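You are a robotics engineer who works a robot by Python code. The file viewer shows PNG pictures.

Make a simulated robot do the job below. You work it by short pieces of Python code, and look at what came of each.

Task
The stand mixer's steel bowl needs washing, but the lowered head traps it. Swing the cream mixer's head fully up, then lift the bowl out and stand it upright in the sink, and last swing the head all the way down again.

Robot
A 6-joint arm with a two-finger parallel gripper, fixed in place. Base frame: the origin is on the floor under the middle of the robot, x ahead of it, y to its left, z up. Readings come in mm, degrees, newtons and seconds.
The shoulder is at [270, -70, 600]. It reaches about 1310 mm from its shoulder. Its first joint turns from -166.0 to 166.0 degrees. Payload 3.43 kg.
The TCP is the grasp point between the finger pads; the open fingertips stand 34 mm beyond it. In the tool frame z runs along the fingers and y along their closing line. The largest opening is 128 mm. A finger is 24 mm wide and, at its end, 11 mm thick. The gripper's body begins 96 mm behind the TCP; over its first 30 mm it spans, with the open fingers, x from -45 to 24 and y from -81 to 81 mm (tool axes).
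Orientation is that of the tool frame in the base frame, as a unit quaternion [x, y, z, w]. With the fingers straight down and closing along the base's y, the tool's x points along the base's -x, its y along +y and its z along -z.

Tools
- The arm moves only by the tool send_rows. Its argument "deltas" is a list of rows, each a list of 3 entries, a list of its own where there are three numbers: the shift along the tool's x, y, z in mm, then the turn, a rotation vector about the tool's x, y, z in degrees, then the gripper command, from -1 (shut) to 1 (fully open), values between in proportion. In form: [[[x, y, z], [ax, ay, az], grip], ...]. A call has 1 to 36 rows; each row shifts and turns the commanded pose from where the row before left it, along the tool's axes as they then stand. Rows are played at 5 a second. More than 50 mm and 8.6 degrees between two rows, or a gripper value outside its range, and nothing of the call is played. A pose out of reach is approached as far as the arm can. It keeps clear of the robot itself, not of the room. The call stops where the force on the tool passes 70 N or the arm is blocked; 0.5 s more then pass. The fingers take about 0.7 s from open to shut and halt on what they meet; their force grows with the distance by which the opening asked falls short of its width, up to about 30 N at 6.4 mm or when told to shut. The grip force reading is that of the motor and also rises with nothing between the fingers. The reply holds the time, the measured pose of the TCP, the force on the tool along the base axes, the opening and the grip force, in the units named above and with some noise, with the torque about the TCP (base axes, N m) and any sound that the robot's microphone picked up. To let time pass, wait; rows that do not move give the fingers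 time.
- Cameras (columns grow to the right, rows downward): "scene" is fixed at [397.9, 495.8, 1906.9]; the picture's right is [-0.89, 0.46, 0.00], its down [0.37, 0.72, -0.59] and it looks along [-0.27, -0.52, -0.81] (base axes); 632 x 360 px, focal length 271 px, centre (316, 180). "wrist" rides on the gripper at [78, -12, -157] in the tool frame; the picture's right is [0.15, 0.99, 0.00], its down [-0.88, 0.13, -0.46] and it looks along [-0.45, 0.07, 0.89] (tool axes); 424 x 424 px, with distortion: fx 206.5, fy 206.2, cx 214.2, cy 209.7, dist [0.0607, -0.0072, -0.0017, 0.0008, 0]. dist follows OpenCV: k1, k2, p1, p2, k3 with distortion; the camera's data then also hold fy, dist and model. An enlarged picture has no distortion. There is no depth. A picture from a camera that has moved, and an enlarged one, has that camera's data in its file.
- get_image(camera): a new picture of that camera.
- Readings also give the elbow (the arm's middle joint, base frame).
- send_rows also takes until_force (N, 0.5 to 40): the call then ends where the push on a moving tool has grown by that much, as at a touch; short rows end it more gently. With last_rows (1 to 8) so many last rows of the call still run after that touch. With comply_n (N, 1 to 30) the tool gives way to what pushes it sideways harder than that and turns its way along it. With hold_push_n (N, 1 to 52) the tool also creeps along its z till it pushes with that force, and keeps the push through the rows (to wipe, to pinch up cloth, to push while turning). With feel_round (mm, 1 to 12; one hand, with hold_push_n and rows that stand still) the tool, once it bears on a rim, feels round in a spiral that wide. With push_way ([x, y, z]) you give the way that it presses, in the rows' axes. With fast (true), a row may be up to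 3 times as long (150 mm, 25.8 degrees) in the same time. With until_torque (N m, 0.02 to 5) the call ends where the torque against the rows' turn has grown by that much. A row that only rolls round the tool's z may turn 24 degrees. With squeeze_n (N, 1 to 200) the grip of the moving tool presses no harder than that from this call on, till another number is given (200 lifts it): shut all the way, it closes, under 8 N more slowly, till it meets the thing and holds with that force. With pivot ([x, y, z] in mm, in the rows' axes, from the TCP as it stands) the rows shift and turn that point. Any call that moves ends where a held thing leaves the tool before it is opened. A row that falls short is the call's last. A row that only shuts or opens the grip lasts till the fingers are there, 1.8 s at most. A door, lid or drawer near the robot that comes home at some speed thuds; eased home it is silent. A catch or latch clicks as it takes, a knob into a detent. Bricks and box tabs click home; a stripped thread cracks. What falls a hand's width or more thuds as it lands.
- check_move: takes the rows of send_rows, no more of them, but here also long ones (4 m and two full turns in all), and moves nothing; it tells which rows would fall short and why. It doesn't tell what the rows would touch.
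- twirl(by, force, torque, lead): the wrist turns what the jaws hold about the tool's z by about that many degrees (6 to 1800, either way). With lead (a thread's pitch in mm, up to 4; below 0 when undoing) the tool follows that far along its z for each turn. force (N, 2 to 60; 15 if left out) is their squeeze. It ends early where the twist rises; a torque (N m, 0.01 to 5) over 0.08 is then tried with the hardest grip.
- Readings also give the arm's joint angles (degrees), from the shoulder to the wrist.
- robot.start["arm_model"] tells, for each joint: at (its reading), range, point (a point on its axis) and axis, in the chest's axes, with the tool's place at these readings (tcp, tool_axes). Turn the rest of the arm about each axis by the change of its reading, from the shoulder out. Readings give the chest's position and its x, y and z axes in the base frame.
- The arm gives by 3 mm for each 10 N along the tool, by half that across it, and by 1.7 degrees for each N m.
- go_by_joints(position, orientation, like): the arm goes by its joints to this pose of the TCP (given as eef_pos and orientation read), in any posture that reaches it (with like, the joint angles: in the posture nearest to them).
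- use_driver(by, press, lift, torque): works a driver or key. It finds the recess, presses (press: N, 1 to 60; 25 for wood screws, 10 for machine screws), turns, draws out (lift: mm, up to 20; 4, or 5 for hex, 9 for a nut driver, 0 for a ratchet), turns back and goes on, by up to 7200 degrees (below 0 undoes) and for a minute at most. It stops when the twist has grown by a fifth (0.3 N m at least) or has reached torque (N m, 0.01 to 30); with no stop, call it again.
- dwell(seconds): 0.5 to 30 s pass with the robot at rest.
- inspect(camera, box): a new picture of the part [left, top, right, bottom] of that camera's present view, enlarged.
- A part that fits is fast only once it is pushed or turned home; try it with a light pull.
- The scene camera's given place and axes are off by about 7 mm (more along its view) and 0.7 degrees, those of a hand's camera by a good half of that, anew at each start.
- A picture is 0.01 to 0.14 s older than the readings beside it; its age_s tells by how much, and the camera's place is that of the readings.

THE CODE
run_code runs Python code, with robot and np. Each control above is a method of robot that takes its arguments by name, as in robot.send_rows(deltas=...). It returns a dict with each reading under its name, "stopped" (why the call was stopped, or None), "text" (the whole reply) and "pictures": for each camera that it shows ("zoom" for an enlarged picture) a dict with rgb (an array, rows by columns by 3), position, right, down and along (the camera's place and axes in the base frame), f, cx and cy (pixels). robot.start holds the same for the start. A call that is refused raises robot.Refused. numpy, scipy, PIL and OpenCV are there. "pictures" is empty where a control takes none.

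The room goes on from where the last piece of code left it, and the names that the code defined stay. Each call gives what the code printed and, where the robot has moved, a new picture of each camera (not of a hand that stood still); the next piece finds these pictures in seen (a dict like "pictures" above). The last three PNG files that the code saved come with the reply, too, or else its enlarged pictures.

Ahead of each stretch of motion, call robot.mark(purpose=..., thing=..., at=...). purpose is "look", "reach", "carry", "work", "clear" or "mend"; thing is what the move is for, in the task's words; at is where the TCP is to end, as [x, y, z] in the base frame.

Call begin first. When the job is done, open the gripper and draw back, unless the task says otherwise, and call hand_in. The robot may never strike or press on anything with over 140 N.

Request:
begin()

```text
The code runs in /workdir/runs/start0.
t: 0.0
eef_pos: [663.3, -33.3, 927.5]
orientation: [0.001, 1.0, 0.0, -0.001]
wrist_force: [0.4, -0.3, -0.3]
moment: [-0.01, 0.0, 0.0]
gripper_width: 128.0
grasp_force: 0.1
joint angles: [-5.3, -14.1, 0.0, 107.8, 0.0, 86.3, 5.3]
elbow: [174.8, -77.5, 1165.6]
chest position: [270.7, 1.1, 599.6]
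chest axes: [[1.0, 0.0, -0.0013], [0.0, 1.0, 0.0007], [0.0013, -0.0007, 1.0]]
at 0 s; pictures: scene, wrist
```

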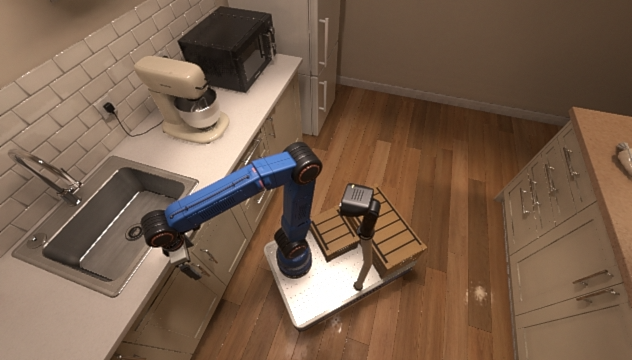

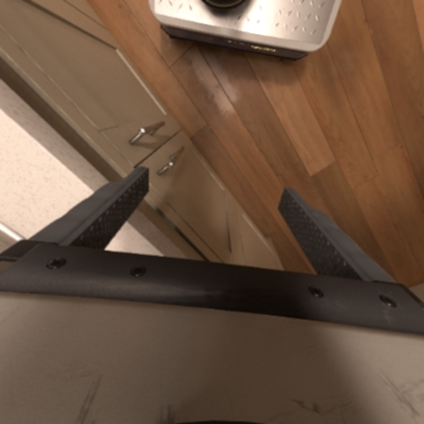

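```python
from PIL import Image
print(robot.start.keys())
print(robot.start['arm_model'])
for k,p in robot.start['pictures'].items(): print(k,{a:b for a,b in p.items() if a!='rgb'})
z1=robot.inspect(camera='scene',box=[120,45,240,150])
print(z1['text']); print({a:b for a,b in z1['pictures']['zoom'].items() if a!='rgb'},z1['pictures']['zoom']['rgb'].shape)
z2=robot.inspect(camera='scene',box=[0,130,220,310])
z3=robot.inspect(camera='scene',box=[90,0,330,190])
```

```text
dict_keys(['stopped', 'text', 't', 'eef_pos', 'orientation', 'wrist_force', 'moment', 'gripper_width', 'grasp_force', 'joint angles', 'elbow', 'chest position', 'chest axes', 'pictures', 'arm_model'])
{'at': [-5.33, -14.1, 0.0, 107.77, 0.0, 86.3, 5.33], 'range': [[-164.0, 164.0], [-84.0, 118.0], [0.0, 0.0], [2.0, 147.0], [-164.0, 164.0], [-115.0, 115.0], [-172.0, 172.0]], 'point': [[-0.5, -69.7, -163.4], [-0.8, -69.6, 1.6], [-42.6, -73.4, 168.1], [-96.9, -78.1, 567.6], [60.9, -63.4, 602.6], [390.4, -32.6, 581.7], [390.5, -32.7, 511.7]], 'axis': [[0.0013, -0.0007, -1.0], [-0.0929, 0.9957, -0.0008], [0.0, 0.0, 0.0], [-0.0929, 0.9957, -0.0008], [0.9937, 0.0927, -0.0629], [-0.0929, 0.9957, -0.0008], [0.0016, -0.0007, -1.0]], 'slides': [False, False, False, False, False, False, False], 'tcp': [390.8, -32.8, 330.7], 'tool_axes': [[-1.0, -0.0001, -0.0016], [-0.0001, 1.0, -0.0007], [0.0016, -0.0007, -1.0]]}
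scene {'position': array([ 397.9,  495.8, 1906.9]), 'right': array([-0.8905,  0.455 ,  0.    ]), 'down': array([ 0.368 ,  0.7203, -0.588 ]), 'along': array([-0.2675, -0.5236, -0.8089]), 'f': 271.2, 'cx': 316.0, 'cy': 180.0, 'age_s': 0.03}
wrist {'position': array([ 585.3,  -45.4, 1083.7]), 'right': array([-0.1461,  0.9893,  0.0013]), 'down': array([0.8815, 0.1296, 0.454 ]), 'along': array([ 0.449 ,  0.0674, -0.891 ]), 'f': 206.5, 'cx': 214.2, 'cy': 209.7, 'fy': 206.2, 'dist': array([ 0.0607, -0.0072, -0.0017,  0.0008,  0.    ]), 'model': 'radial', 'age_s': 0.043}
3.43 times; it has an f, cx and cy of its own
{'position': array([ 397.9,  495.8, 1906.9]), 'right': array([-0.8905,  0.455 ,  0.    ]), 'down': array([ 0.368 ,  0.7203, -0.588 ]), 'along': array([-0.2675, -0.5236, -0.8089]), 'f': 929.9, 'cx': 782.3, 'cy': 462.9, 'age_s': 0.03} (360, 632, 3)
at 0 s; pictures: 002_zoom.png, 003_zoom.png, 004_zoom.png
```

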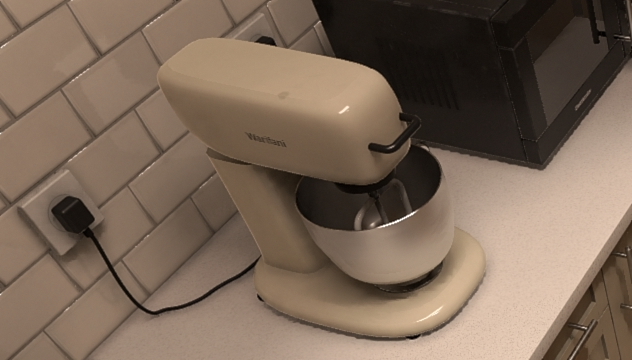

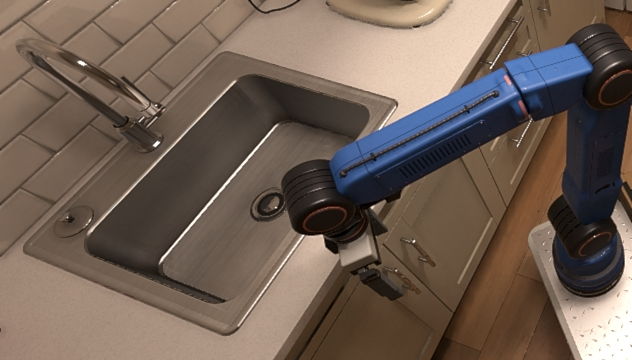

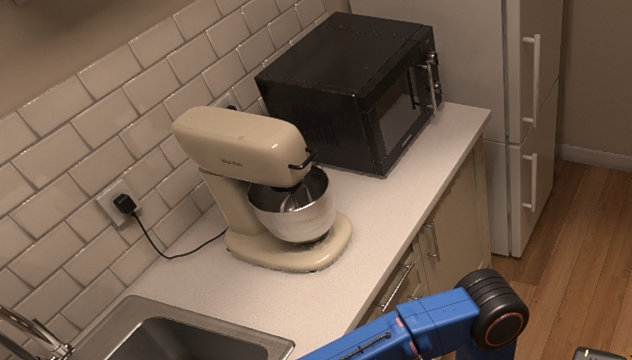

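```python
import cv2
from scipy.spatial.transform import Rotation as Rot
def ray(p,u,v):
    if 'dist' in p and p.get('dist') is not None:
        K=np.array([[p['f'],0,p['cx']],[0,p.get('fy',p['f']),p['cy']],[0,0,1]])
        x,y=cv2.undistortPoints(np.array([[[u,v]]],float),K,np.array(p['dist'],float))[0,0]
    else:
        x=(u-p['cx'])/p['f'];y=(v-p['cy'])/p['f']
    d=np.array(p['right'])*x+np.array(p['down'])*y+np.array(p['along'])
    return np.array(p['position'],float),d/np.linalg.norm(d)
def onz(p,u,v,z):
    o,d=ray(p,u,v);return o+d*(z-o[2])/d[2]
def proj(p,X):
    d=np.array(X,float)-p['position'];c=np.array([d@p['right'],d@p['down'],d@p['along']])
    if 'dist' in p and p.get('dist') is not None:
        K=np.array([[p['f'],0,p['cx']],[0,p.get('fy',p['f']),p['cy']],[0,0,1]])
        return cv2.projectPoints(c.reshape(1,3),np.zeros(3),np.zeros(3),K,np.array(p['dist'],float))[0][0,0]
    return np.array([p['cx']+p['f']*c[0]/c[2],p['cy']+p['f']*c[1]/c[2]])
def tri(*rs):
    A=np.zeros((3,3));b=np.zeros(3)
    for o,d in rs:
        M=np.eye(3)-np.outer(d,d);A+=M;b+=M@o
    X=np.linalg.solve(A,b)
    return X,[round(float(np.linalg.norm(np.cross(X-o,d))),1) for o,d in rs]
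def save(p,name,s=2):
    im=Image.fromarray(p['rgb']);im=im.resize((im.width*s,im.height*s),Image.LANCZOS);im.save(name)
np.set_printoptions(precision=1,suppress=True)
Z1=z1['pictures']['zoom'];Z2=z2['pictures']['zoom'];Z3=z3['pictures']['zoom']
S0=robot.start['pictures']['scene'];W0=robot.start['pictures']['wrist']
Z4=robot.inspect(camera='scene',box=[150,65,230,125])['pictures']['zoom']
Z5=robot.inspect(camera='scene',box=[150,210,260,300])['pictures']['zoom']
Z6=robot.inspect(camera='wrist',box=[0,60,220,280])['pictures']['zoom']
save(Z4,'a.png');save(Z5,'b.png');save(Z6,'c.png')
```

```text
at 0 s; pictures: a.png, b.png, c.png
```

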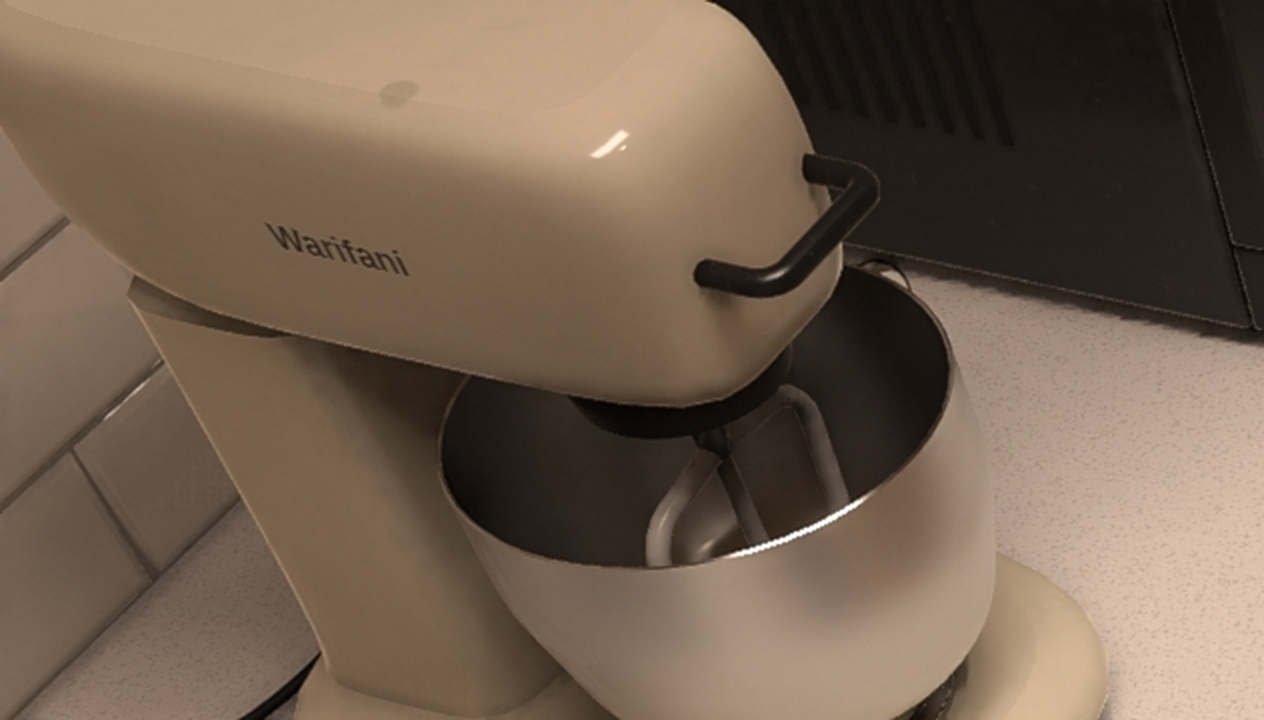

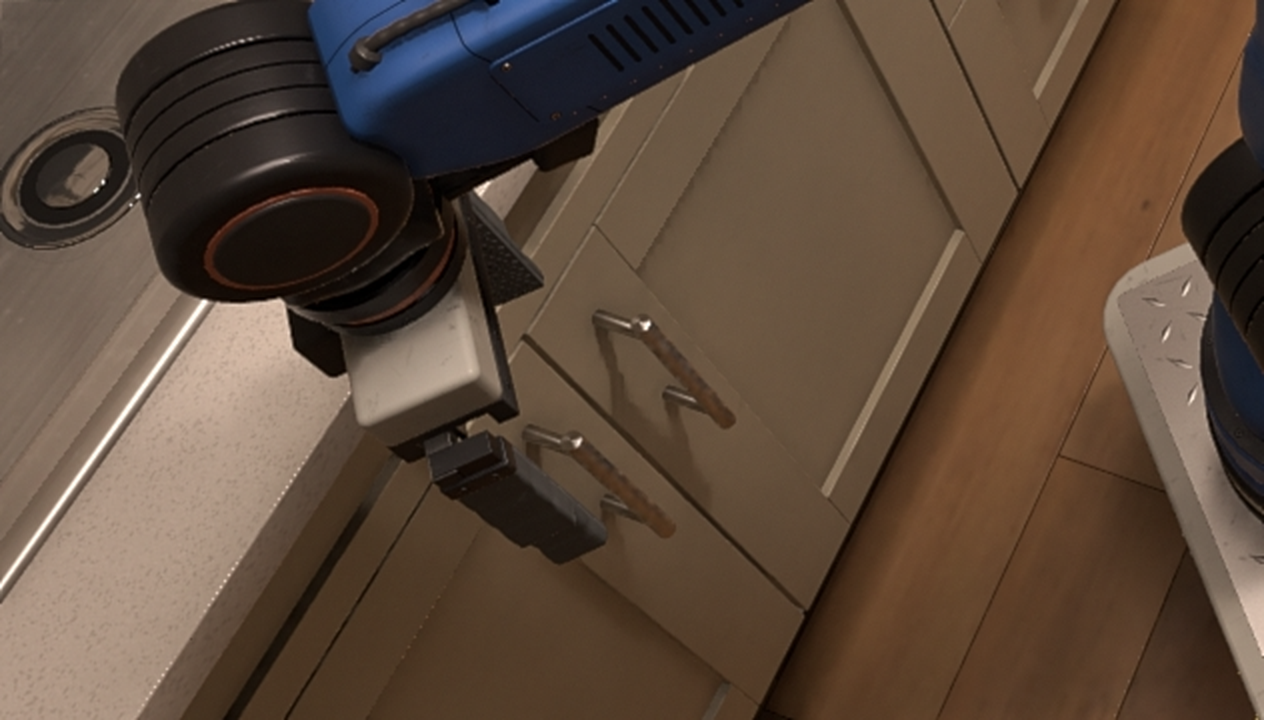

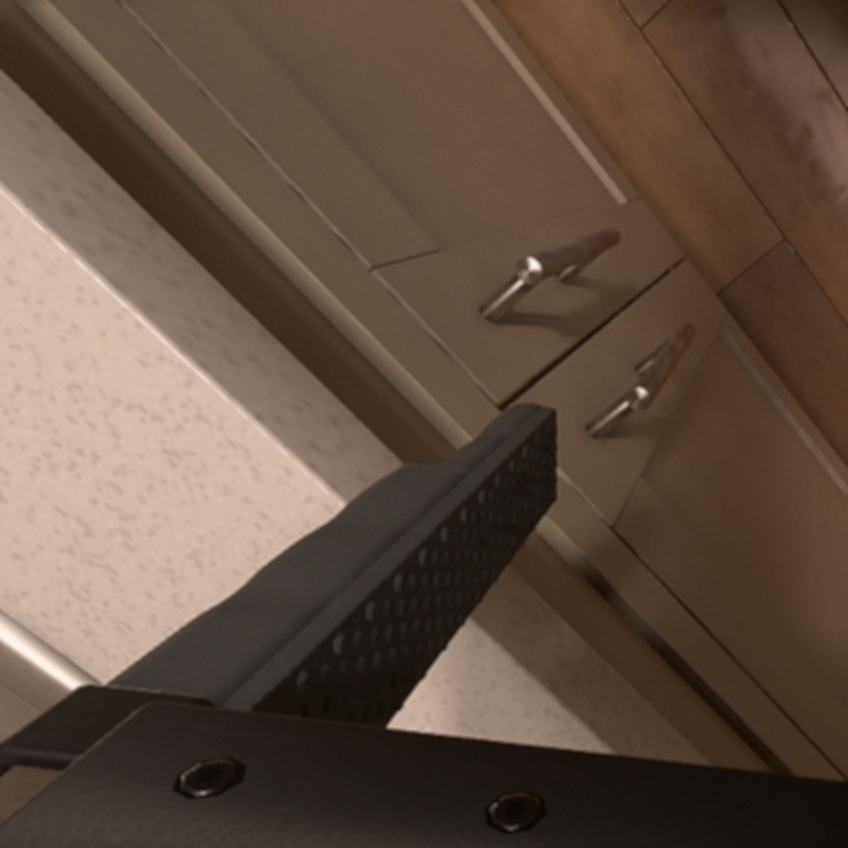

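```python
print(tri(ray(Z5,642/2,324/2),ray(Z6,529/2,268/2)))
print(tri(ray(Z5,573/2,440/2),ray(Z6,640/2,398/2)))
print(tri(ray(Z5,525/2,337/2),ray(Z6,500/2,408/2)))
def plane(p,a,b):
    o,d1=ray(p,*a);o,d2=ray(p,*b);n=np.cross(d1,d2);n/=np.linalg.norm(n);return n,n@o
n1,c1=plane(Z6,(0,186/2),(340/2,501/2))
for uv in [(350/2,395/2),(140/2,710/2)]:
    o,d=ray(Z5,*uv);print('edge',o+d*(c1-n1@o)/(n1@d))
for z in (850,900):
    print(z,'edge',onz(Z3,491,110,z),onz(Z3,343,340,z),onz(Z5,175,197,z),onz(Z5,70,355,z))
    print(' wall',onz(Z3,125,295,z),onz(Z3,205,210,z))
    print(' sink',[onz(Z2,*uv,z) for uv in [(222,51),(399,101),(235,336),(22,248)]])
    print(' sink in',[onz(Z2,*uv,z) for uv in [(240,72),(376,110),(225,304),(78,246)]])
    print(' feet',onz(Z1,260,300,z),onz(Z1,414,338,z))
    print(' micro',onz(Z1,541,168,z),onz(Z1,430,145,z))
```

```text
(array([ 645.7, -172.1,  671.9]), [5.7, 5.7])
(array([ 691.9, -109.7,  699.5]), [6.4, 6.4])
(array([ 691.4, -158.5,  745.5]), [6.6, 6.6])
edge [ 685.    -4.4 1027.8]
edge [ 782.6   79.6 1015. ]
850 edge [ -355.8 -1193.7   850. ] [ 440.9 -392.8  850. ] [ 743.  -106.1  850. ] [853.8   2.6 850. ]
 wall [ 926.8 -811.2  850. ] [  684.9 -1081.6   850. ]
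 sink [array([ 918.5, -808.3,  850. ]), array([ 548.8, -440.7,  850. ]), array([938.2, -43.4, 850. ]), array([1307.5, -418.7,  850. ])]
 sink in [array([ 882.5, -711.8,  850. ]), array([ 603.5, -439. ,  850. ]), array([ 950.9, -113.8,  850. ]), array([1207.6, -372.3,  850. ])]
 feet [ 649.7 -859.7  850. ] [ 449.7 -663.4  850. ]
 micro [ 137.9 -981.7  850. ] [  300.7 -1142.4   850. ]
900 edge [ -320.1 -1113.8   900. ] [ 438.9 -350.7  900. ] [726.7 -77.6 900. ] [832.2  25.9 900. ]
 wall [ 901.8 -749.4  900. ] [  671.3 -1007.    900. ]
 sink [array([ 893.9, -746.6,  900. ]), array([ 541.7, -396.4,  900. ]), array([912.6, -17.9, 900. ]), array([1264.4, -375.4,  900. ])]
 sink in [array([ 859.6, -654.7,  900. ]), array([ 593.8, -394.8,  900. ]), array([924.8, -85. , 900. ]), array([1169.3, -331.2,  900. ])]
 feet [ 637.8 -795.6  900. ] [ 447.2 -608.5  900. ]
 micro [ 150.2 -911.8  900. ] [  305.3 -1064.9   900. ]
at 0 s; pictures: none, as the robot has not moved
```

```python
th=np.radians(44.5);A_=np.array([np.cos(th),np.sin(th),0]);N_=np.array([-np.sin(th),np.cos(th),0]);UP=np.array([0,0,1.])
def cf(X): return np.array([X@A_,X@N_,X[2]])
def bf(a,n,z): return a*A_+n*N_+z*UP
def ortho(p,z,ar,nr,name,s=2):
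    aa,nn=np.meshgrid(np.arange(ar[0],ar[1],1/s),np.arange(nr[1],nr[0],-1/s))
    X=aa[...,None]*A_+nn[...,None]*N_+z*UP-p['position']
    c=X@np.array([p['right'],p['down'],p['along']]).T
    u=p['cx']+p['f']*c[...,0]/c[...,2];v=p['cy']+p['f']*c[...,1]/c[...,2]
    im=cv2.remap(p['rgb'],u.astype('f4'),v.astype('f4'),cv2.INTER_CUBIC).copy()
    for a in range(int(np.ceil(ar[0]/50)*50),ar[1],50):
        x=int((a-ar[0])*s);cv2.line(im,(x,0),(x,im.shape[0]),(0,255,0),1);cv2.putText(im,str(a),(x+2,12),0,.4,(255,255,0))
    for n in range(int(np.ceil(nr[0]/50)*50),nr[1],50):
        y=int((nr[1]-n)*s);cv2.line(im,(0,y),(im.shape[1],y),(0,255,0),1);cv2.putText(im,str(n),(2,y-2),0,.4,(255,255,0))
    Image.fromarray(im).save(name)
ortho(Z1,920,(-450,50),(-1150,-650),'a.png')
for z in (1150,1180,1200,1220):
    print(z,[cf(onz(Z4,u/2,v/2,z)) for u,v in [(705,274),(810,168),(775,283),(868,180)]])
rim=[(440,450),(455,505),(500,542),(560,562),(650,567),(750,551),(850,508),(920,450),(950,380),(935,320),(890,282),(465,380)]
for z in (1060,1080,1100):
    P=np.array([cf(onz(Z4,u/2,v/2,z))[:2] for u,v in rim])
    s=np.linalg.lstsq(np.c_[2*P,np.ones(len(P))],(P**2).sum(1),rcond=None)[0];print(z,s[:2],np.sqrt(s[2]+s[:2]@s[:2]))
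print(cf(np.array([270,-70,600.])),cf(np.array([663,-33,927.])))
print([cf(onz(Z2,*uv,900)) for uv in [(240,72),(376,110),(225,304),(78,246),(145,143)]])
print(cf(onz(Z3,125,295,900)),cf(onz(Z1,541,168,900)))
Z7=robot.inspect(camera='scene',box=[0,0,240,135])['pictures']['zoom'];save(Z7,'b.png')
Z8=robot.inspect(camera='scene',box=[150,90,240,150])['pictures']['zoom'];save(Z8,'c.png')
```

```text
1150 [array([-212.1, -785.6, 1150. ]), array([-284.6, -784.9, 1150. ]), array([-215.7, -757.1, 1150. ]), array([-284.9, -759. , 1150. ])]
1180 [array([-178.7, -751.5, 1180. ]), array([-248.3, -750.9, 1180. ]), array([-182.1, -724.2, 1180. ]), array([-248.6, -725.9, 1180. ])]
1200 [array([-156.4, -728.8, 1200. ]), array([-224.1, -728.1, 1200. ]), array([-159.7, -702.2, 1200. ]), array([-224.4, -703.9, 1200. ])]
1220 [array([-134.1, -706. , 1220. ]), array([-199.9, -705.4, 1220. ]), array([-137.3, -680.2, 1220. ]), array([-200.1, -681.9, 1220. ])]
1060 [-235.2 -841.2] 101.96743578618994
1080 [-214.8 -819.6] 99.55941982713311
1100 [-194.3 -798. ] 97.15140386807931
[ 143.5 -239.2  600. ] [ 449.8 -488.2  927. ]
[array([  154.2, -1069.4,   900. ]), array([ 146.8, -697.8,  900. ]), array([ 600. , -708.8,  900. ]), array([  601.8, -1055.8,   900. ]), array([  380.5, -1122.6,   900. ])]
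[  117.9 -1166.6   900. ] [-531.9 -755.6  900. ]
at 0 s; pictures: a.png, b.png, c.png
```

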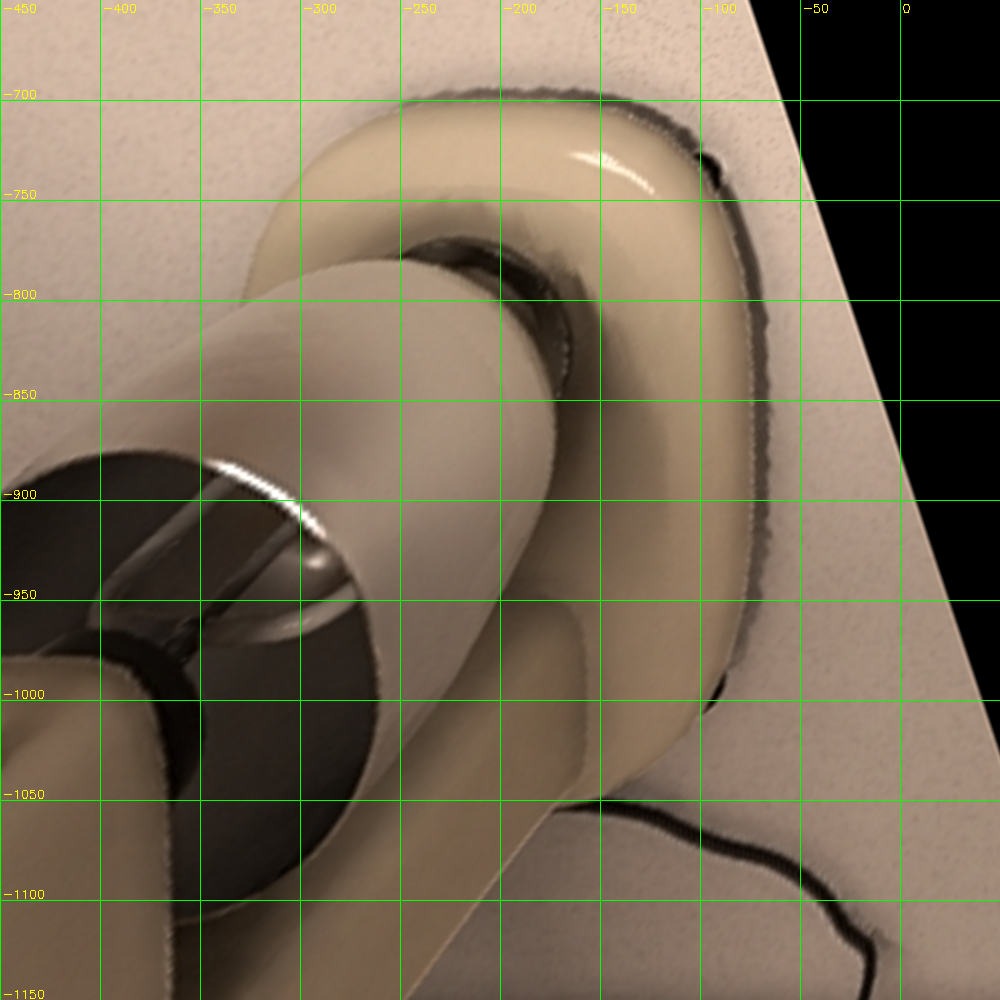

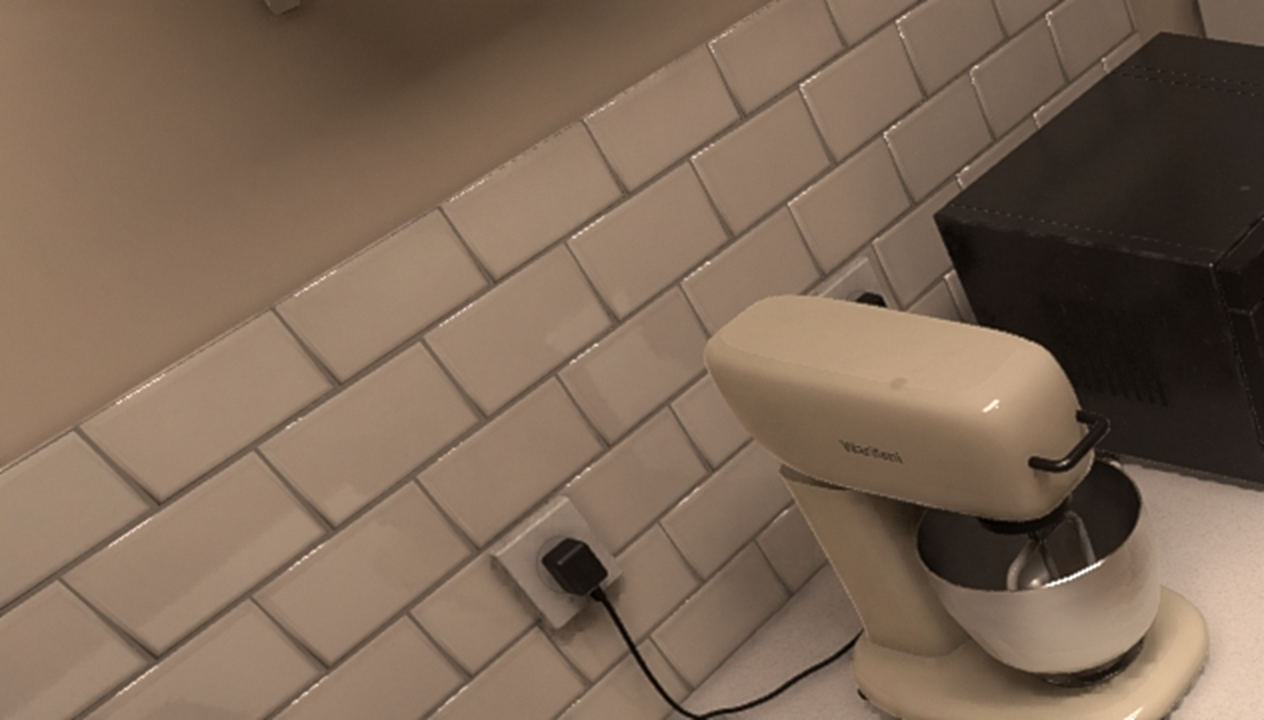

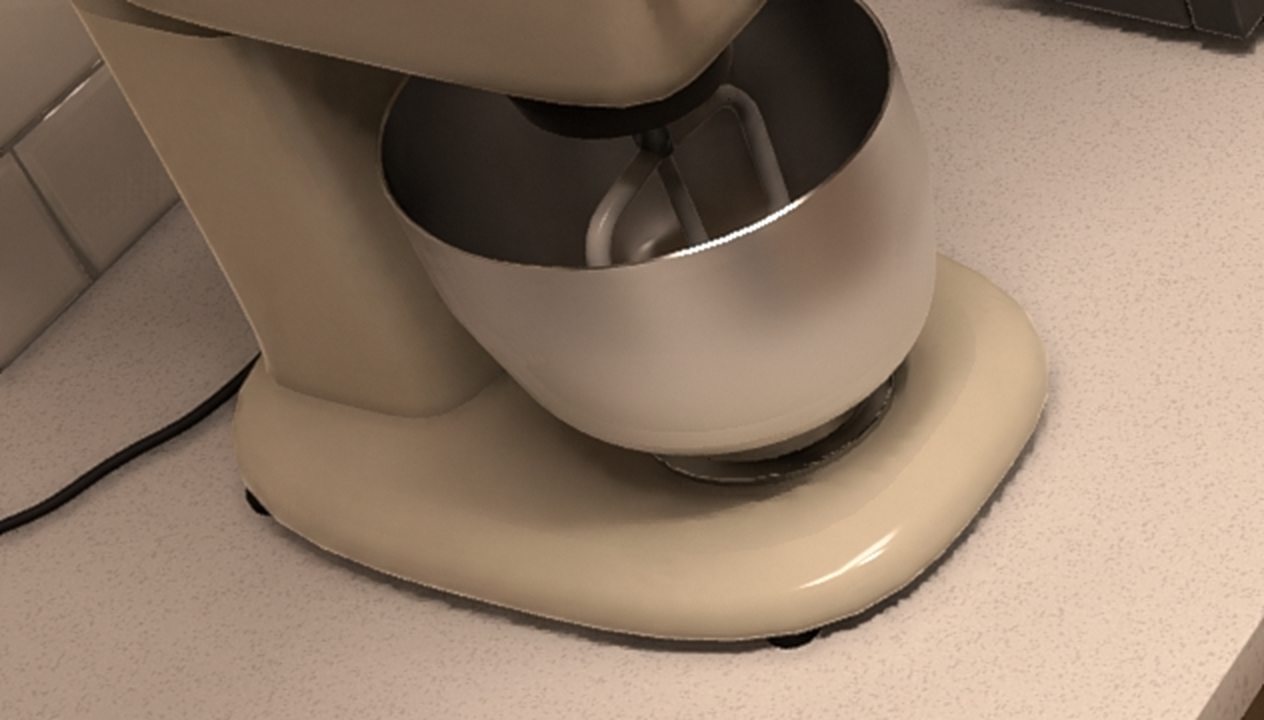

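```python
from scipy.optimize import least_squares
from scipy.spatial.transform import Slerp
AM=robot.start['arm_model'];CP=np.array(robot.start['chest position']);CA=np.array(robot.start['chest axes']).T
def fk(q):
    R=np.eye(3);t=np.zeros(3);pts=[]
    for i in range(7):
        p=np.array(AM['point'][i]);ax=np.array(AM['axis'][i]);pts.append(CP+CA@(R@p+t))
        Ri=Rot.from_rotvec(ax*np.radians(q[i]-AM['at'][i])).as_matrix()
        t=R@(p-Ri@p)+t;R=R@Ri
    return CP+CA@(R@np.array(AM['tcp'])+t),CA@R@np.array(AM['tool_axes']).T,pts
idx=[0,1,3,4,5,6];RG=np.array(AM['range'])[idx]
def ik(P,R,q0):
    def full(x): q=np.zeros(7);q[idx]=x;return q
    def f(x):
        p,r,_=fk(full(x));return np.r_[p-P,5*Rot.from_matrix(r@R.T).as_rotvec(degrees=True)]
    s=least_squares(f,np.clip(np.array(q0)[idx],RG[:,0]+.01,RG[:,1]-.01),bounds=(RG[:,0],RG[:,1]))
    return full(s.x),np.linalg.norm(s.fun)
def frame(z,x):
    z=z/np.linalg.norm(z);x=x-z*(x@z);x/=np.linalg.norm(x);return np.array([x,np.cross(z,x),z]).T
def Rh(pitch): # pitch>0: fingers point downward
    p=np.radians(pitch);return frame(-N_*np.cos(p)-UP*np.sin(p),-A_)
last=robot.start
def pose(r=None):
    r=r or last;return np.array(r['eef_pos'],float),Rot.from_quat(r['orientation']).as_matrix()
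def to_rows(P0,R0,poses):
    rows=[]
    for P,R,g in poses:
        rows.append([(R0.T@(P-P0)).tolist(),Rot.from_matrix(R0.T@R).as_rotvec(degrees=True).tolist(),float(np.clip(g,-1,1))]);P0,R0=P,R
    return rows
from scipy.interpolate import PchipInterpolator
def path(P0,R0,g0,wps,step=35,ang=7,ease=True):
    Ps=[P0]+[w[0] for w in wps];Rs=[R0]+[w[1] for w in wps];gs=[g0]+[w[2] for w in wps]
    s=[0]
    for i in range(len(wps)):
        s.append(s[-1]+max(np.linalg.norm(Ps[i+1]-Ps[i])/step,np.degrees(Rot.from_matrix(Rs[i].T@Rs[i+1]).magnitude())/ang,1e-3))
    pc=PchipInterpolator(s,np.array([cf(p) for p in Ps]));sl=Slerp(s,Rot.from_matrix(np.array(Rs)))
    n=int(np.ceil(s[-1]))
    while True:
        w=np.ones(n+(2 if ease else 0))
        if ease and len(w)>=4: w[[0,-1]]=.35;w[[1,-2]]=.7
        u=np.minimum(np.cumsum(w)/w.sum()*s[-1],s[-1])
        out=[(bf(*pc(x)),sl(x).as_matrix(),np.interp(x,s,gs)) for x in u]
        rows=to_rows(P0,R0,out)
        if max(np.linalg.norm(r[0]) for r in rows)<49 and max(np.linalg.norm(r[1]) for r in rows)<8.5: return out
        n+=1
def G(w): return w/64-1
def show(r):
    P,R=pose(r);print('stop',r['stopped'],'t',r['t'],'cf',cf(P),'F',cf(np.array(r['wrist_force'])),'M',np.round(cf(np.array(r['moment'])),2).tolist(),'w',r['gripper_width'],r['grasp_force'],'q',r['joint angles'])
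    for l in r['text'].split('\n'):
        if not l.startswith(('t:','eef','orient','wrist_f','moment','gripper_w','grasp_f','joint','elbow','chest')): print('  ',l)
def sim(poses,q=None,every=3):
    q=last['joint angles'] if q is None else q
    for i,(P,R,g) in enumerate(poses):
        q,e=ik(P,R,q)
        if i%every==0 or i==len(poses)-1 or e>1: print(i,cf(P),q,round(e,1),'elb',cf(fk(q)[2][3]),'wr',cf(fk(q)[2][5]))
    return q
P0,R0=pose()
for pit in (0,-20):
    ps=path(P0,R0,1,[(bf(150,-530,1100),Slerp([0,1],Rot.from_matrix([R0,Rh(pit)]))(.55).as_matrix(),G(80)),(bf(-207,-620,1183+100*np.tan(np.radians(pit))),Rh(pit),G(50))])
    q=sim(ps)
    for a,p in [(0,pit),(20,pit*.6),(40,pit*.3+3),(60,10)]:
        an=np.radians(10+a);P=bf(-207,-1020+305*np.cos(an),1130+305*np.sin(an))-Rh(p)[:,2]*15
        q,e=ik(P,Rh(p),q);print('arc',a,q,round(e,1))
o,d=ray(Z7,140,6);print(cf(o+d*(-1167-o@N_)/(d@N_)))
```

```text
0 [ 439.9 -489.4  935. ] [ -5.2 -14.9   0.  107.8  -1.7  86.7   4.7] 0.0 elb [  64.7 -172.6 1166. ] wr [ 443.1 -482.7 1185.9]
3 [ 362.5 -497.3  990.4] [ -5.1 -21.9   0.  107.3 -14.3  89.4  -1.1] 0.0 elb [  12.  -129.1 1149.1] wr [ 384.7 -435.4 1232.6]
6 [ 274.1 -509.5 1044.5] [ -2.2 -29.7   0.  108.2 -26.9  87.6 -11.6] 0.0 elb [ -36.6  -73.1 1120.4] wr [ 310.  -388.8 1261.6]
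9 [ 183.2 -524.2 1087.7] [ 10.5 -37.8   0.  110.9 -33.   75.8 -29.3] 0.0 elb [ -36.2   19.9 1081.2] wr [ 224.2 -351.7 1265.3]
12 [  89.9 -541.5 1119.8] [ 55.4 -42.1   0.  113.4  -0.5  51.4 -79.1] 0.0 elb [ 204.7  107.1 1056.1] wr [ 127.9 -333.6 1255.1]
15 [  -6.  -563.6 1147.7] [  97.5  -37.3    0.   113.9   51.9   56.  -138.1] 0.0 elb [ 389.7  -46.7 1083.8] wr [  24.  -332.2 1240.2]
18 [-104.4 -589.9 1169.6] [ 111.   -27.8    0.   112.7   75.2   63.2 -164.6] 0.0 elb [ 351.  -143.8 1128.6] wr [ -87.2 -343.9 1216.6]
20 [-171.4 -609.3 1179.6] [ 113.7  -20.4    0.   108.8   82.9   66.5 -172. ] 17.4 elb [ 290.8 -179.5 1153.3] wr [-160.4 -360.3 1212.1]
21 [-195.1 -616.4 1182. ] [ 114.2  -17.7    0.   106.4   84.    67.6 -172. ] 30.7 elb [ 267.1 -190.2 1160.1] wr [-186.  -367.1 1216.4]
22 [-207. -620. 1183.] [ 114.4  -16.4    0.   105.2   84.6   68.2 -172. ] 37.3 elb [ 254.8 -195.6 1163.1] wr [-199.2 -370.5 1218.2]
arc 0 [ 103.3  -12.4    0.   101.9   83.6   57.2 -172. ] 35.9
arc 20 [  99.9   -9.     0.    91.4   84.6   54.7 -170.7] 0.0
arc 40 [  93.2   -1.5    0.    72.2   69.8   51.8 -152.6] 0.0
arc 60 [  85.7   12.5    0.    43.1   48.2   58.5 -128.7] 0.0
0 [ 440.1 -489.4  935.5] [ -5.4 -14.9   0.  107.7  -2.   86.6   5.1] 0.0 elb [  64.1 -172.8 1165.9] wr [ 443.9 -481.2 1186.4]
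3 [ 363.8 -497.1  994.6] [ -7.6 -22.2   0.  107.5 -17.5  89.3   2.2] 0.0 elb [   5.1 -133.6 1148.3] wr [ 391.  -422.9 1232.8]
6 [ 276.3 -509.1 1050.4] [ -8.3 -30.5   0.  109.7 -34.2  87.9  -4.3] 0.0 elb [ -59.   -89.3 1117. ] wr [ 320.9 -366.9 1252.4]
9 [ 185.9 -523.8 1090.2] [ -0.9 -39.9   0.  115.2 -47.   76.4 -15.2] 0.0 elb [ -96.2   -8.8 1069.3] wr [ 237.1 -326.2 1236.3]
12 [  92.6 -541.  1112.2] [ 48.9 -46.7   0.  121.3 -13.1  36.6 -64.9] 0.0 elb [ 167.2  146.9 1026.6] wr [ 140.3 -310.4 1199.3]
15 [  -3.7 -563.1 1129.7] [ 100.2  -41.3    0.   125.    75.    47.7 -156.6] 0.0 elb [ 425.1  -39.1 1061. ] wr [  33.8 -316.7 1159. ]
17 [ -69.6 -580.3 1138.6] [ 108.7  -34.2    0.   124.2   90.    56.4 -172. ] 16.2 elb [ 398.6 -110.  1099.9] wr [ -36.8 -329.5 1144.6]
18 [-103.  -589.6 1141.9] [ 111.   -30.6    0.   121.6   91.9   59.3 -172. ] 41.5 elb [ 374.7 -133.  1116.6] wr [ -69.5 -335.8 1153. ]
19 [-136.8 -599.2 1144.4] [ 112.9  -26.8    0.   118.9   93.9   62.3 -172. ] 65.8 elb [ 345.6 -154.2 1132.4] wr [-105.5 -342.4 1159.5]
20 [-170.9 -609.2 1146. ] [ 114.4  -22.7    0.   115.9   96.1   65.3 -172. ] 89.2 elb [ 311.8 -173.6 1146.7] wr [-144.8 -349.6 1163.7]
21 [-194.9 -616.4 1146.5] [ 115.3  -19.6    0.   113.8   97.7   67.5 -172. ] 104.9 elb [ 285.3 -186.4 1155.4] wr [-174.3 -355.1 1165.1]
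22 [-207.  -620.  1146.6] [ 115.8  -18.     0.   112.6   98.5   68.7 -172. ] 112.6 elb [ 271.2 -192.6 1159.4] wr [-189.7 -358.  1165.2]
arc 0 [ 104.1  -13.2    0.   104.8   96.5   57.4 -172. ] 108.4
arc 20 [  99.6   -9.5    0.    93.3   92.6   53.2 -172. ] 41.8
arc 40 [  93.2   -2.7    0.    77.    79.9   48.6 -161.7] 0.0
arc 60 [  85.7   12.5    0.    43.1   48.2   58.5 -128.7] 0.0
[ -104.4 -1167.   1493.6]
at 0 s; pictures: none, as the robot has not moved
```

```python
def Rh(pitch):
    p=np.radians(pitch);return frame(-N_*np.cos(p)-UP*np.sin(p),A_)
print([onz(S0,358,288,z) for z in (300,350,400)],[onz(S0,294,264,z) for z in (300,350,400)],[onz(S0,358,197,z) for z in (900,1000,1100)])
sl=Slerp([0,1],Rot.from_matrix([R0,Rh(-5)]))
ps=path(P0,R0,1,[(bf(340,-555,1030),sl(.2).as_matrix(),G(110)),(bf(60,-630,1145),sl(.66).as_matrix(),G(70)),(bf(-200,-635,1176),Rh(-5),G(50))])
q=sim(ps,every=2)
print(len(ps));print(robot.check_move(deltas=to_rows(P0,R0,ps))['text'])
```

```text
[array([ -0.9, 239.6, 300. ]), array([ 11.5, 247.6, 350. ]), array([ 23.9, 255.6, 400. ])] [array([266.1, -51.3, 300. ]), array([270.2, -34.3, 350. ]), array([274.3, -17.2, 400. ])] [array([-57.3,  10.1, 900. ]), array([ -12.1,   58.3, 1000. ]), array([  33.1,  106.6, 1100. ])]
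0 [ 442.4 -494.1  935.9] [ -3.5 -14.8   0.  107.6   0.5  85.7   5. ] 0.0 elb [  67.  -170.7 1166.1] wr [ 436.2 -491.6 1186.8]
2 [ 405.9 -519.6  975.4] [  5.1 -18.5   0.  106.2   3.8  83.7   3. ] 0.0 elb [  54.2 -132.  1158.2] wr [ 368.9 -501.4 1222.9]
4 [ 360.6 -545.8 1015.8] [ 16.8 -22.1   0.  105.    9.6  81.   -0.6] 0.0 elb [  61.1  -85.7 1148.4] wr [ 290.9 -505.1 1253.5]
6 [ 312.1 -566.2 1046.8] [ 30.6 -25.2   0.  105.1  18.4  78.3  -5.9] 0.0 elb [  92.3  -42.  1138.3] wr [ 213.9 -498.3 1267.6]
8 [ 261.4 -585.6 1074.4] [ 46.3 -27.    0.  105.7  29.8  77.  -12.3] 0.0 elb [ 147.5  -17.8 1131.4] wr [ 141.3 -487.  1271.5]
10 [ 208.5 -603.4 1099.1] [ 61.9 -27.5   0.  106.4  42.1  77.7 -17.9] 0.0 elb [ 208.   -22.4 1129.5] wr [  75.5 -473.1 1267.5]
12 [ 153.3 -617.8 1120.3] [ 75.7 -27.1   0.  107.5  53.7  79.2 -21.2] 0.0 elb [ 255.4  -47.7 1131.4] wr [  17.2 -456.8 1256.5]
14 [  95.9 -627.3 1137.1] [ 87.2 -26.    0.  109.   64.   80.2 -22. ] 0.0 elb [ 284.6  -80.6 1135.3] wr [ -33.3 -438.1 1239.5]
16 [  36.1 -630.9 1149.5] [ 96.5 -24.7   0.  110.7  73.1  80.5 -21. ] 0.0 elb [ 298.5 -113.3 1140.1] wr [ -76.9 -417.7 1218.5]
18 [ -27.  -632.8 1160. ] [103.5 -22.7   0.  112.   81.   79.2 -18.5] 0.0 elb [ 296.9 -142.7 1146.5] wr [-115.8 -401.1 1198. ]
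20 [ -93.5 -634.1 1168.7] [108.3 -20.3   0.  112.6  88.1  76.  -15. ] 0.0 elb [ 283.9 -166.4 1153.6] wr [-151.  -390.  1179.1]
22 [-162.7 -634.9 1174.5] [111.4 -17.6   0.  112.6  94.7  71.  -11.1] 0.0 elb [ 263.3 -184.9 1160.4] wr [-183.5 -385.1 1162.2]
24 [-200. -635. 1176.] [112.4 -16.    0.  112.4  98.1  67.8  -9. ] 0.0 elb [ 250.3 -193.  1163.7] wr [-200.  -385.  1154.1]
25
every row is in reach
at 0 s; pictures: scene, wrist
```

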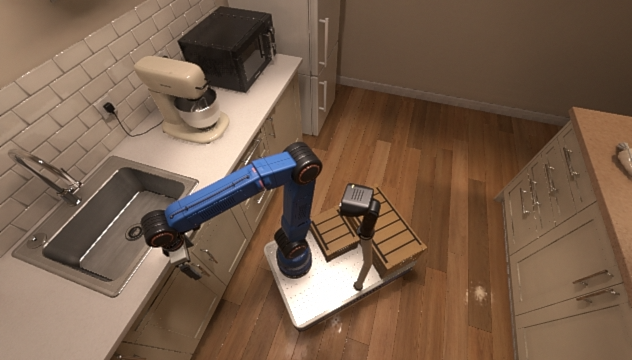

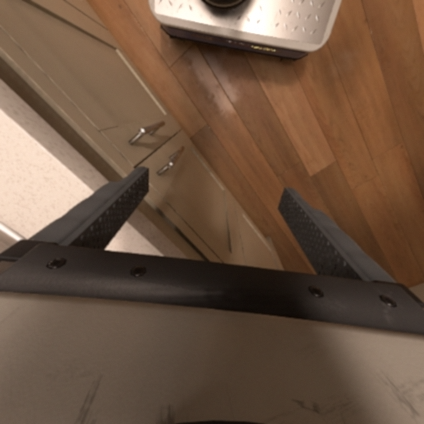

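```python
def Rz(d): return Rot.from_rotvec([0,0,np.radians(d)]).as_matrix()
ps=path(P0,R0,1,[(bf(330,-590,1020),Rz(106)@Rh(88),G(115)),(bf(120,-650,1100),Rz(55)@Rh(70),G(90)),(bf(-60,-650,1150),Rz(18)@Rh(40),G(65)),(bf(-200,-635,1176),Rh(-5),G(50))])
q=sim(ps,every=2)
print(len(ps));print(robot.check_move(deltas=to_rows(P0,R0,ps))['text'])
save(robot.inspect(camera='scene',box=[280,160,440,310])['pictures']['zoom'],'a.png')
```

```text
0 [ 442.4 -496.9  934.6] [ -3.4 -14.    0.  107.1   0.1  86.9   5.5] 0.0 elb [  73.4 -176.1 1167.5] wr [ 442.3 -497.5 1185.6]
2 [ 405.7 -535.2  967.6] [  4.7 -13.7   0.  103.    0.8  90.5   6.8] 0.0 elb [  84.3 -168.4 1167.9] wr [ 402.8 -536.8 1218.6]
4 [ 360.1 -572.8 1001.9] [ 13.7 -13.1   0.   98.5   1.5  94.3   9. ] 0.0 elb [  99.4 -165.3 1168.9] wr [ 353.9 -575.1 1252.8]
6 [ 311.6 -598.3 1029.4] [ 22.8 -13.1   0.   95.3   3.4  96.4  11.9] 0.0 elb [ 111.3 -158.6 1168.8] wr [ 295.6 -598.4 1279.9]
8 [ 259.3 -619.8 1052.4] [ 33.5 -13.5   0.   93.1   7.6  96.6  14.8] 0.0 elb [ 125.8 -149.7 1168.2] wr [ 223.8 -610.7 1300.7]
10 [ 204.7 -637.5 1072.4] [ 44.3 -13.4   0.   91.   12.   96.8  17.8] 0.0 elb [ 142.7 -148.7 1168.3] wr [ 152.6 -615.1 1316.9]
12 [ 149.9 -648.2 1090.5] [ 54.6 -13.1   0.   89.2  16.4  96.9  21.5] 0.0 elb [ 158.3 -152.8 1168.8] wr [  84.8 -609.3 1329.8]
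14 [  96.3 -650.  1107.5] [ 65.2 -13.9   0.   88.9  22.   95.1  23.6] 0.0 elb [ 176.3 -149.7 1167.6] wr [  21.3 -582.1 1337.1]
16 [  41.9 -650.  1123.7] [ 76.5 -15.2   0.   90.1  29.7  90.8  23. ] 0.0 elb [ 199.4 -146.8 1165.4] wr [ -37.2 -540.4 1335.2]
18 [ -11.2 -650.  1138.3] [ 86.6 -15.8   0.   91.7  37.7  86.4  23.1] 0.0 elb [ 218.6 -153.2 1164.2] wr [ -85.  -501.4 1326.6]
20 [ -59.8 -650.  1150. ] [ 94.5 -16.3   0.   93.9  45.5  81.1  24.4] 0.0 elb [ 233.  -161.2 1163.3] wr [-119.3 -467.3 1311.5]
22 [-103.6 -648.4 1159.3] [102.4 -17.    0.   98.9  59.   75.6  15.5] 0.0 elb [ 248.4 -170.5 1161.8] wr [-150.9 -430.4 1274.5]
24 [-144.4 -644.1 1167.4] [108.2 -17.    0.  104.3  73.7  71.4   6.2] 0.0 elb [ 255.5 -180.9 1161.6] wr [-175.4 -403.1 1230.2]
26 [-181.9 -638.3 1173.6] [111.6 -16.5   0.  109.7  89.4  68.6  -3.6] 0.0 elb [ 254.2 -189.5 1162.7] wr [-193.1 -387.7 1181. ]
28 [-200. -635. 1176.] [112.4 -16.    0.  112.4  98.1  67.8  -9. ] 0.0 elb [ 250.3 -193.  1163.7] wr [-200.  -385.  1154.1]
29
every row is in reach
at 0 s; pictures: scene, wrist, a.png
```

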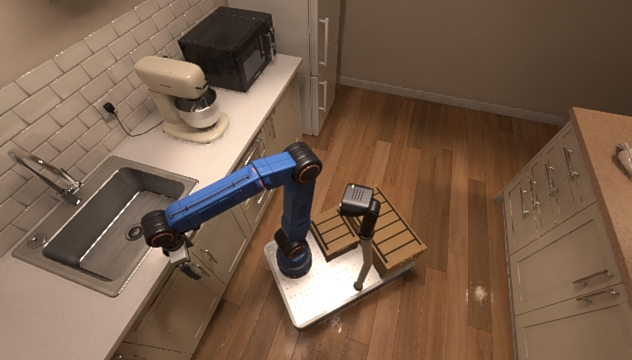

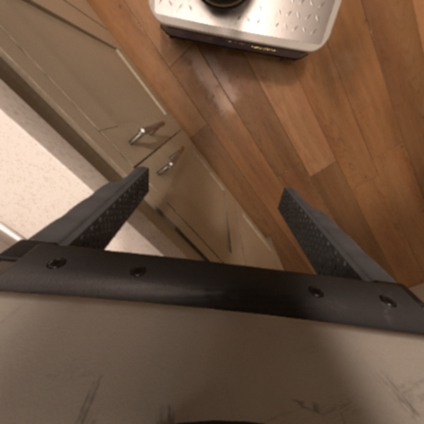

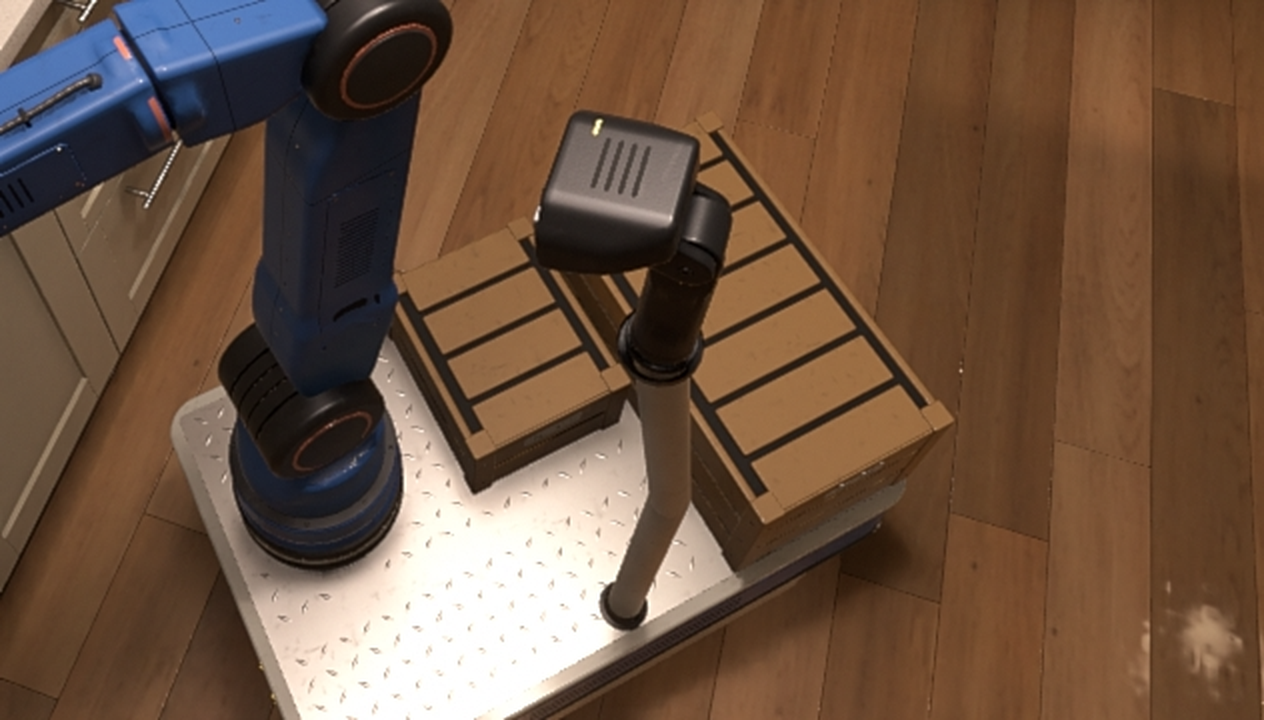

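```python
fr=cf(onz(Z3,497,257,0));o,d=ray(Z3,491,110);cc=cf(o+d*(fr[0]-o@A_)/(d@A_));print(fr,cc)
CMD=[P0,R0,1]
def run(poses,**k):
    global last
    last=robot.send_rows(deltas=to_rows(CMD[0],CMD[1],poses),**k)
    CMD[:]=poses[-1]
    if last['stopped']: CMD[0],CMD[1]=pose()
    show(last);return last
if 850<cc[2]<935:
    robot.mark(purpose='reach',thing="mixer's head",at=ps[-1][0].tolist())
    r1=run(ps[:19]);W1=r1['pictures']['wrist'];save(W1,'a.png',3)
    print(cf(CMD[0]))
```

```text
[-1164.6  -632.7     0. ] [-1164.6  -631.1   804.5]
at 0 s; pictures: none, as the robot has not moved
```

```python
def onn(p,u,v,n):
    o,d=ray(p,u,v);return cf(o+d*(n-o@N_)/(d@N_))
def ona(p,u,v,a):
    o,d=ray(p,u,v);return cf(o+d*(a-o@A_)/(d@A_))
X,e=tri(ray(Z5,805/2,612/2),ray(Z6,684/2,259/2));print(cf(X),e)
for n in (-560,-580,-600,-620): print(n,onn(Z5,805/2,612/2,n),onn(Z6,342,129.5,n),onn(Z5,525/2,337/2,n),onn(Z6,250,204,n))
for z in (850,900,950): print(cf(onz(Z5,175,197,z)),cf(onz(Z6,170,250,z)),cf(onz(Z6,0,93,z)))
save(robot.inspect(camera='scene',box=[260,40,350,170])['pictures']['zoom'],'a.png')
```

```text
[ 377.9 -608.3  135.3] [7.6, 7.6]
-560 [ 388.5 -560.   249.2] [ 384.5 -560.   429.4] [ 391.7 -560.   798.9] [ 384.8 -560.   838.3]
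-580 [ 380.9 -580.   196.9] [ 384.3 -580.   317.9] [ 384.2 -580.   764. ] [ 384.7 -580.   796.5]
-600 [ 373.2 -600.   144.7] [ 384.1 -600.   206.4] [ 376.6 -600.   729.1] [ 384.5 -600.   754.7]
-620 [ 365.6 -620.    92.5] [ 383.9 -620.    94.9] [ 369.1 -620.   694.2] [ 384.4 -620.   712.9]
[ 455.6 -596.4  850. ] [ 376.2 -615.3  850. ] [ 267.1 -616.4  850. ]
[ 463.9 -564.7  900. ] [ 378.2 -578.4  900. ] [ 292.5 -579.2  900. ]
[ 472.2 -532.9  950. ] [ 380.2 -541.4  950. ] [ 317.8 -542.   950. ]
at 0 s; pictures: a.png
```

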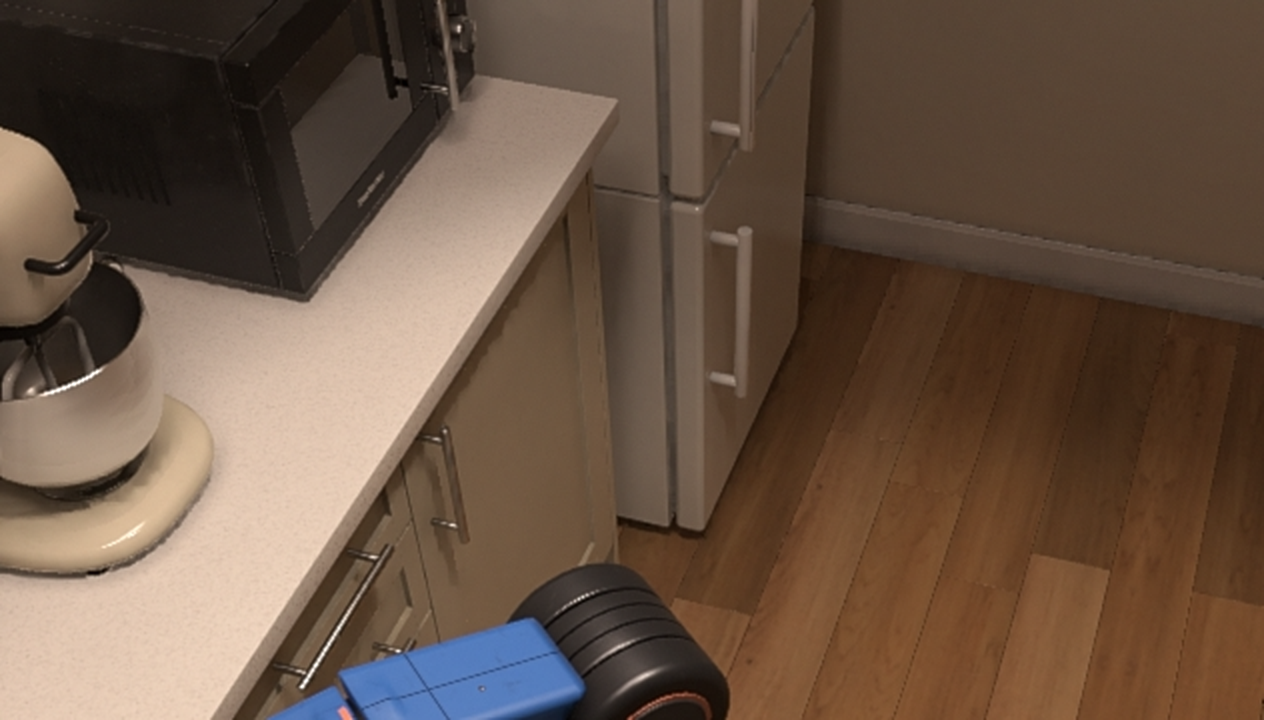

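```python
robot.mark(purpose='reach',thing="mixer's head",at=bf(-225,-725,1170).tolist())
r1=run(ps[:19]);W1=robot.get_image(camera='wrist')['pictures']['wrist'];save(W1,'a.png',3)
print(cf(CMD[0]))
```

```text
stop None t 5.1 cf [ -10.7 -650.6 1137.9] F [-0.6 -0.   0.7] M [-0.04, -0.0, 0.02] w 71.9 0.1 q [86.9, -15.9, 0.0, 91.4, 38.0, 87.0, 23.1]
[ -11.2 -650.  1138.3]
at 5 s; pictures: scene, wrist, a.png
```

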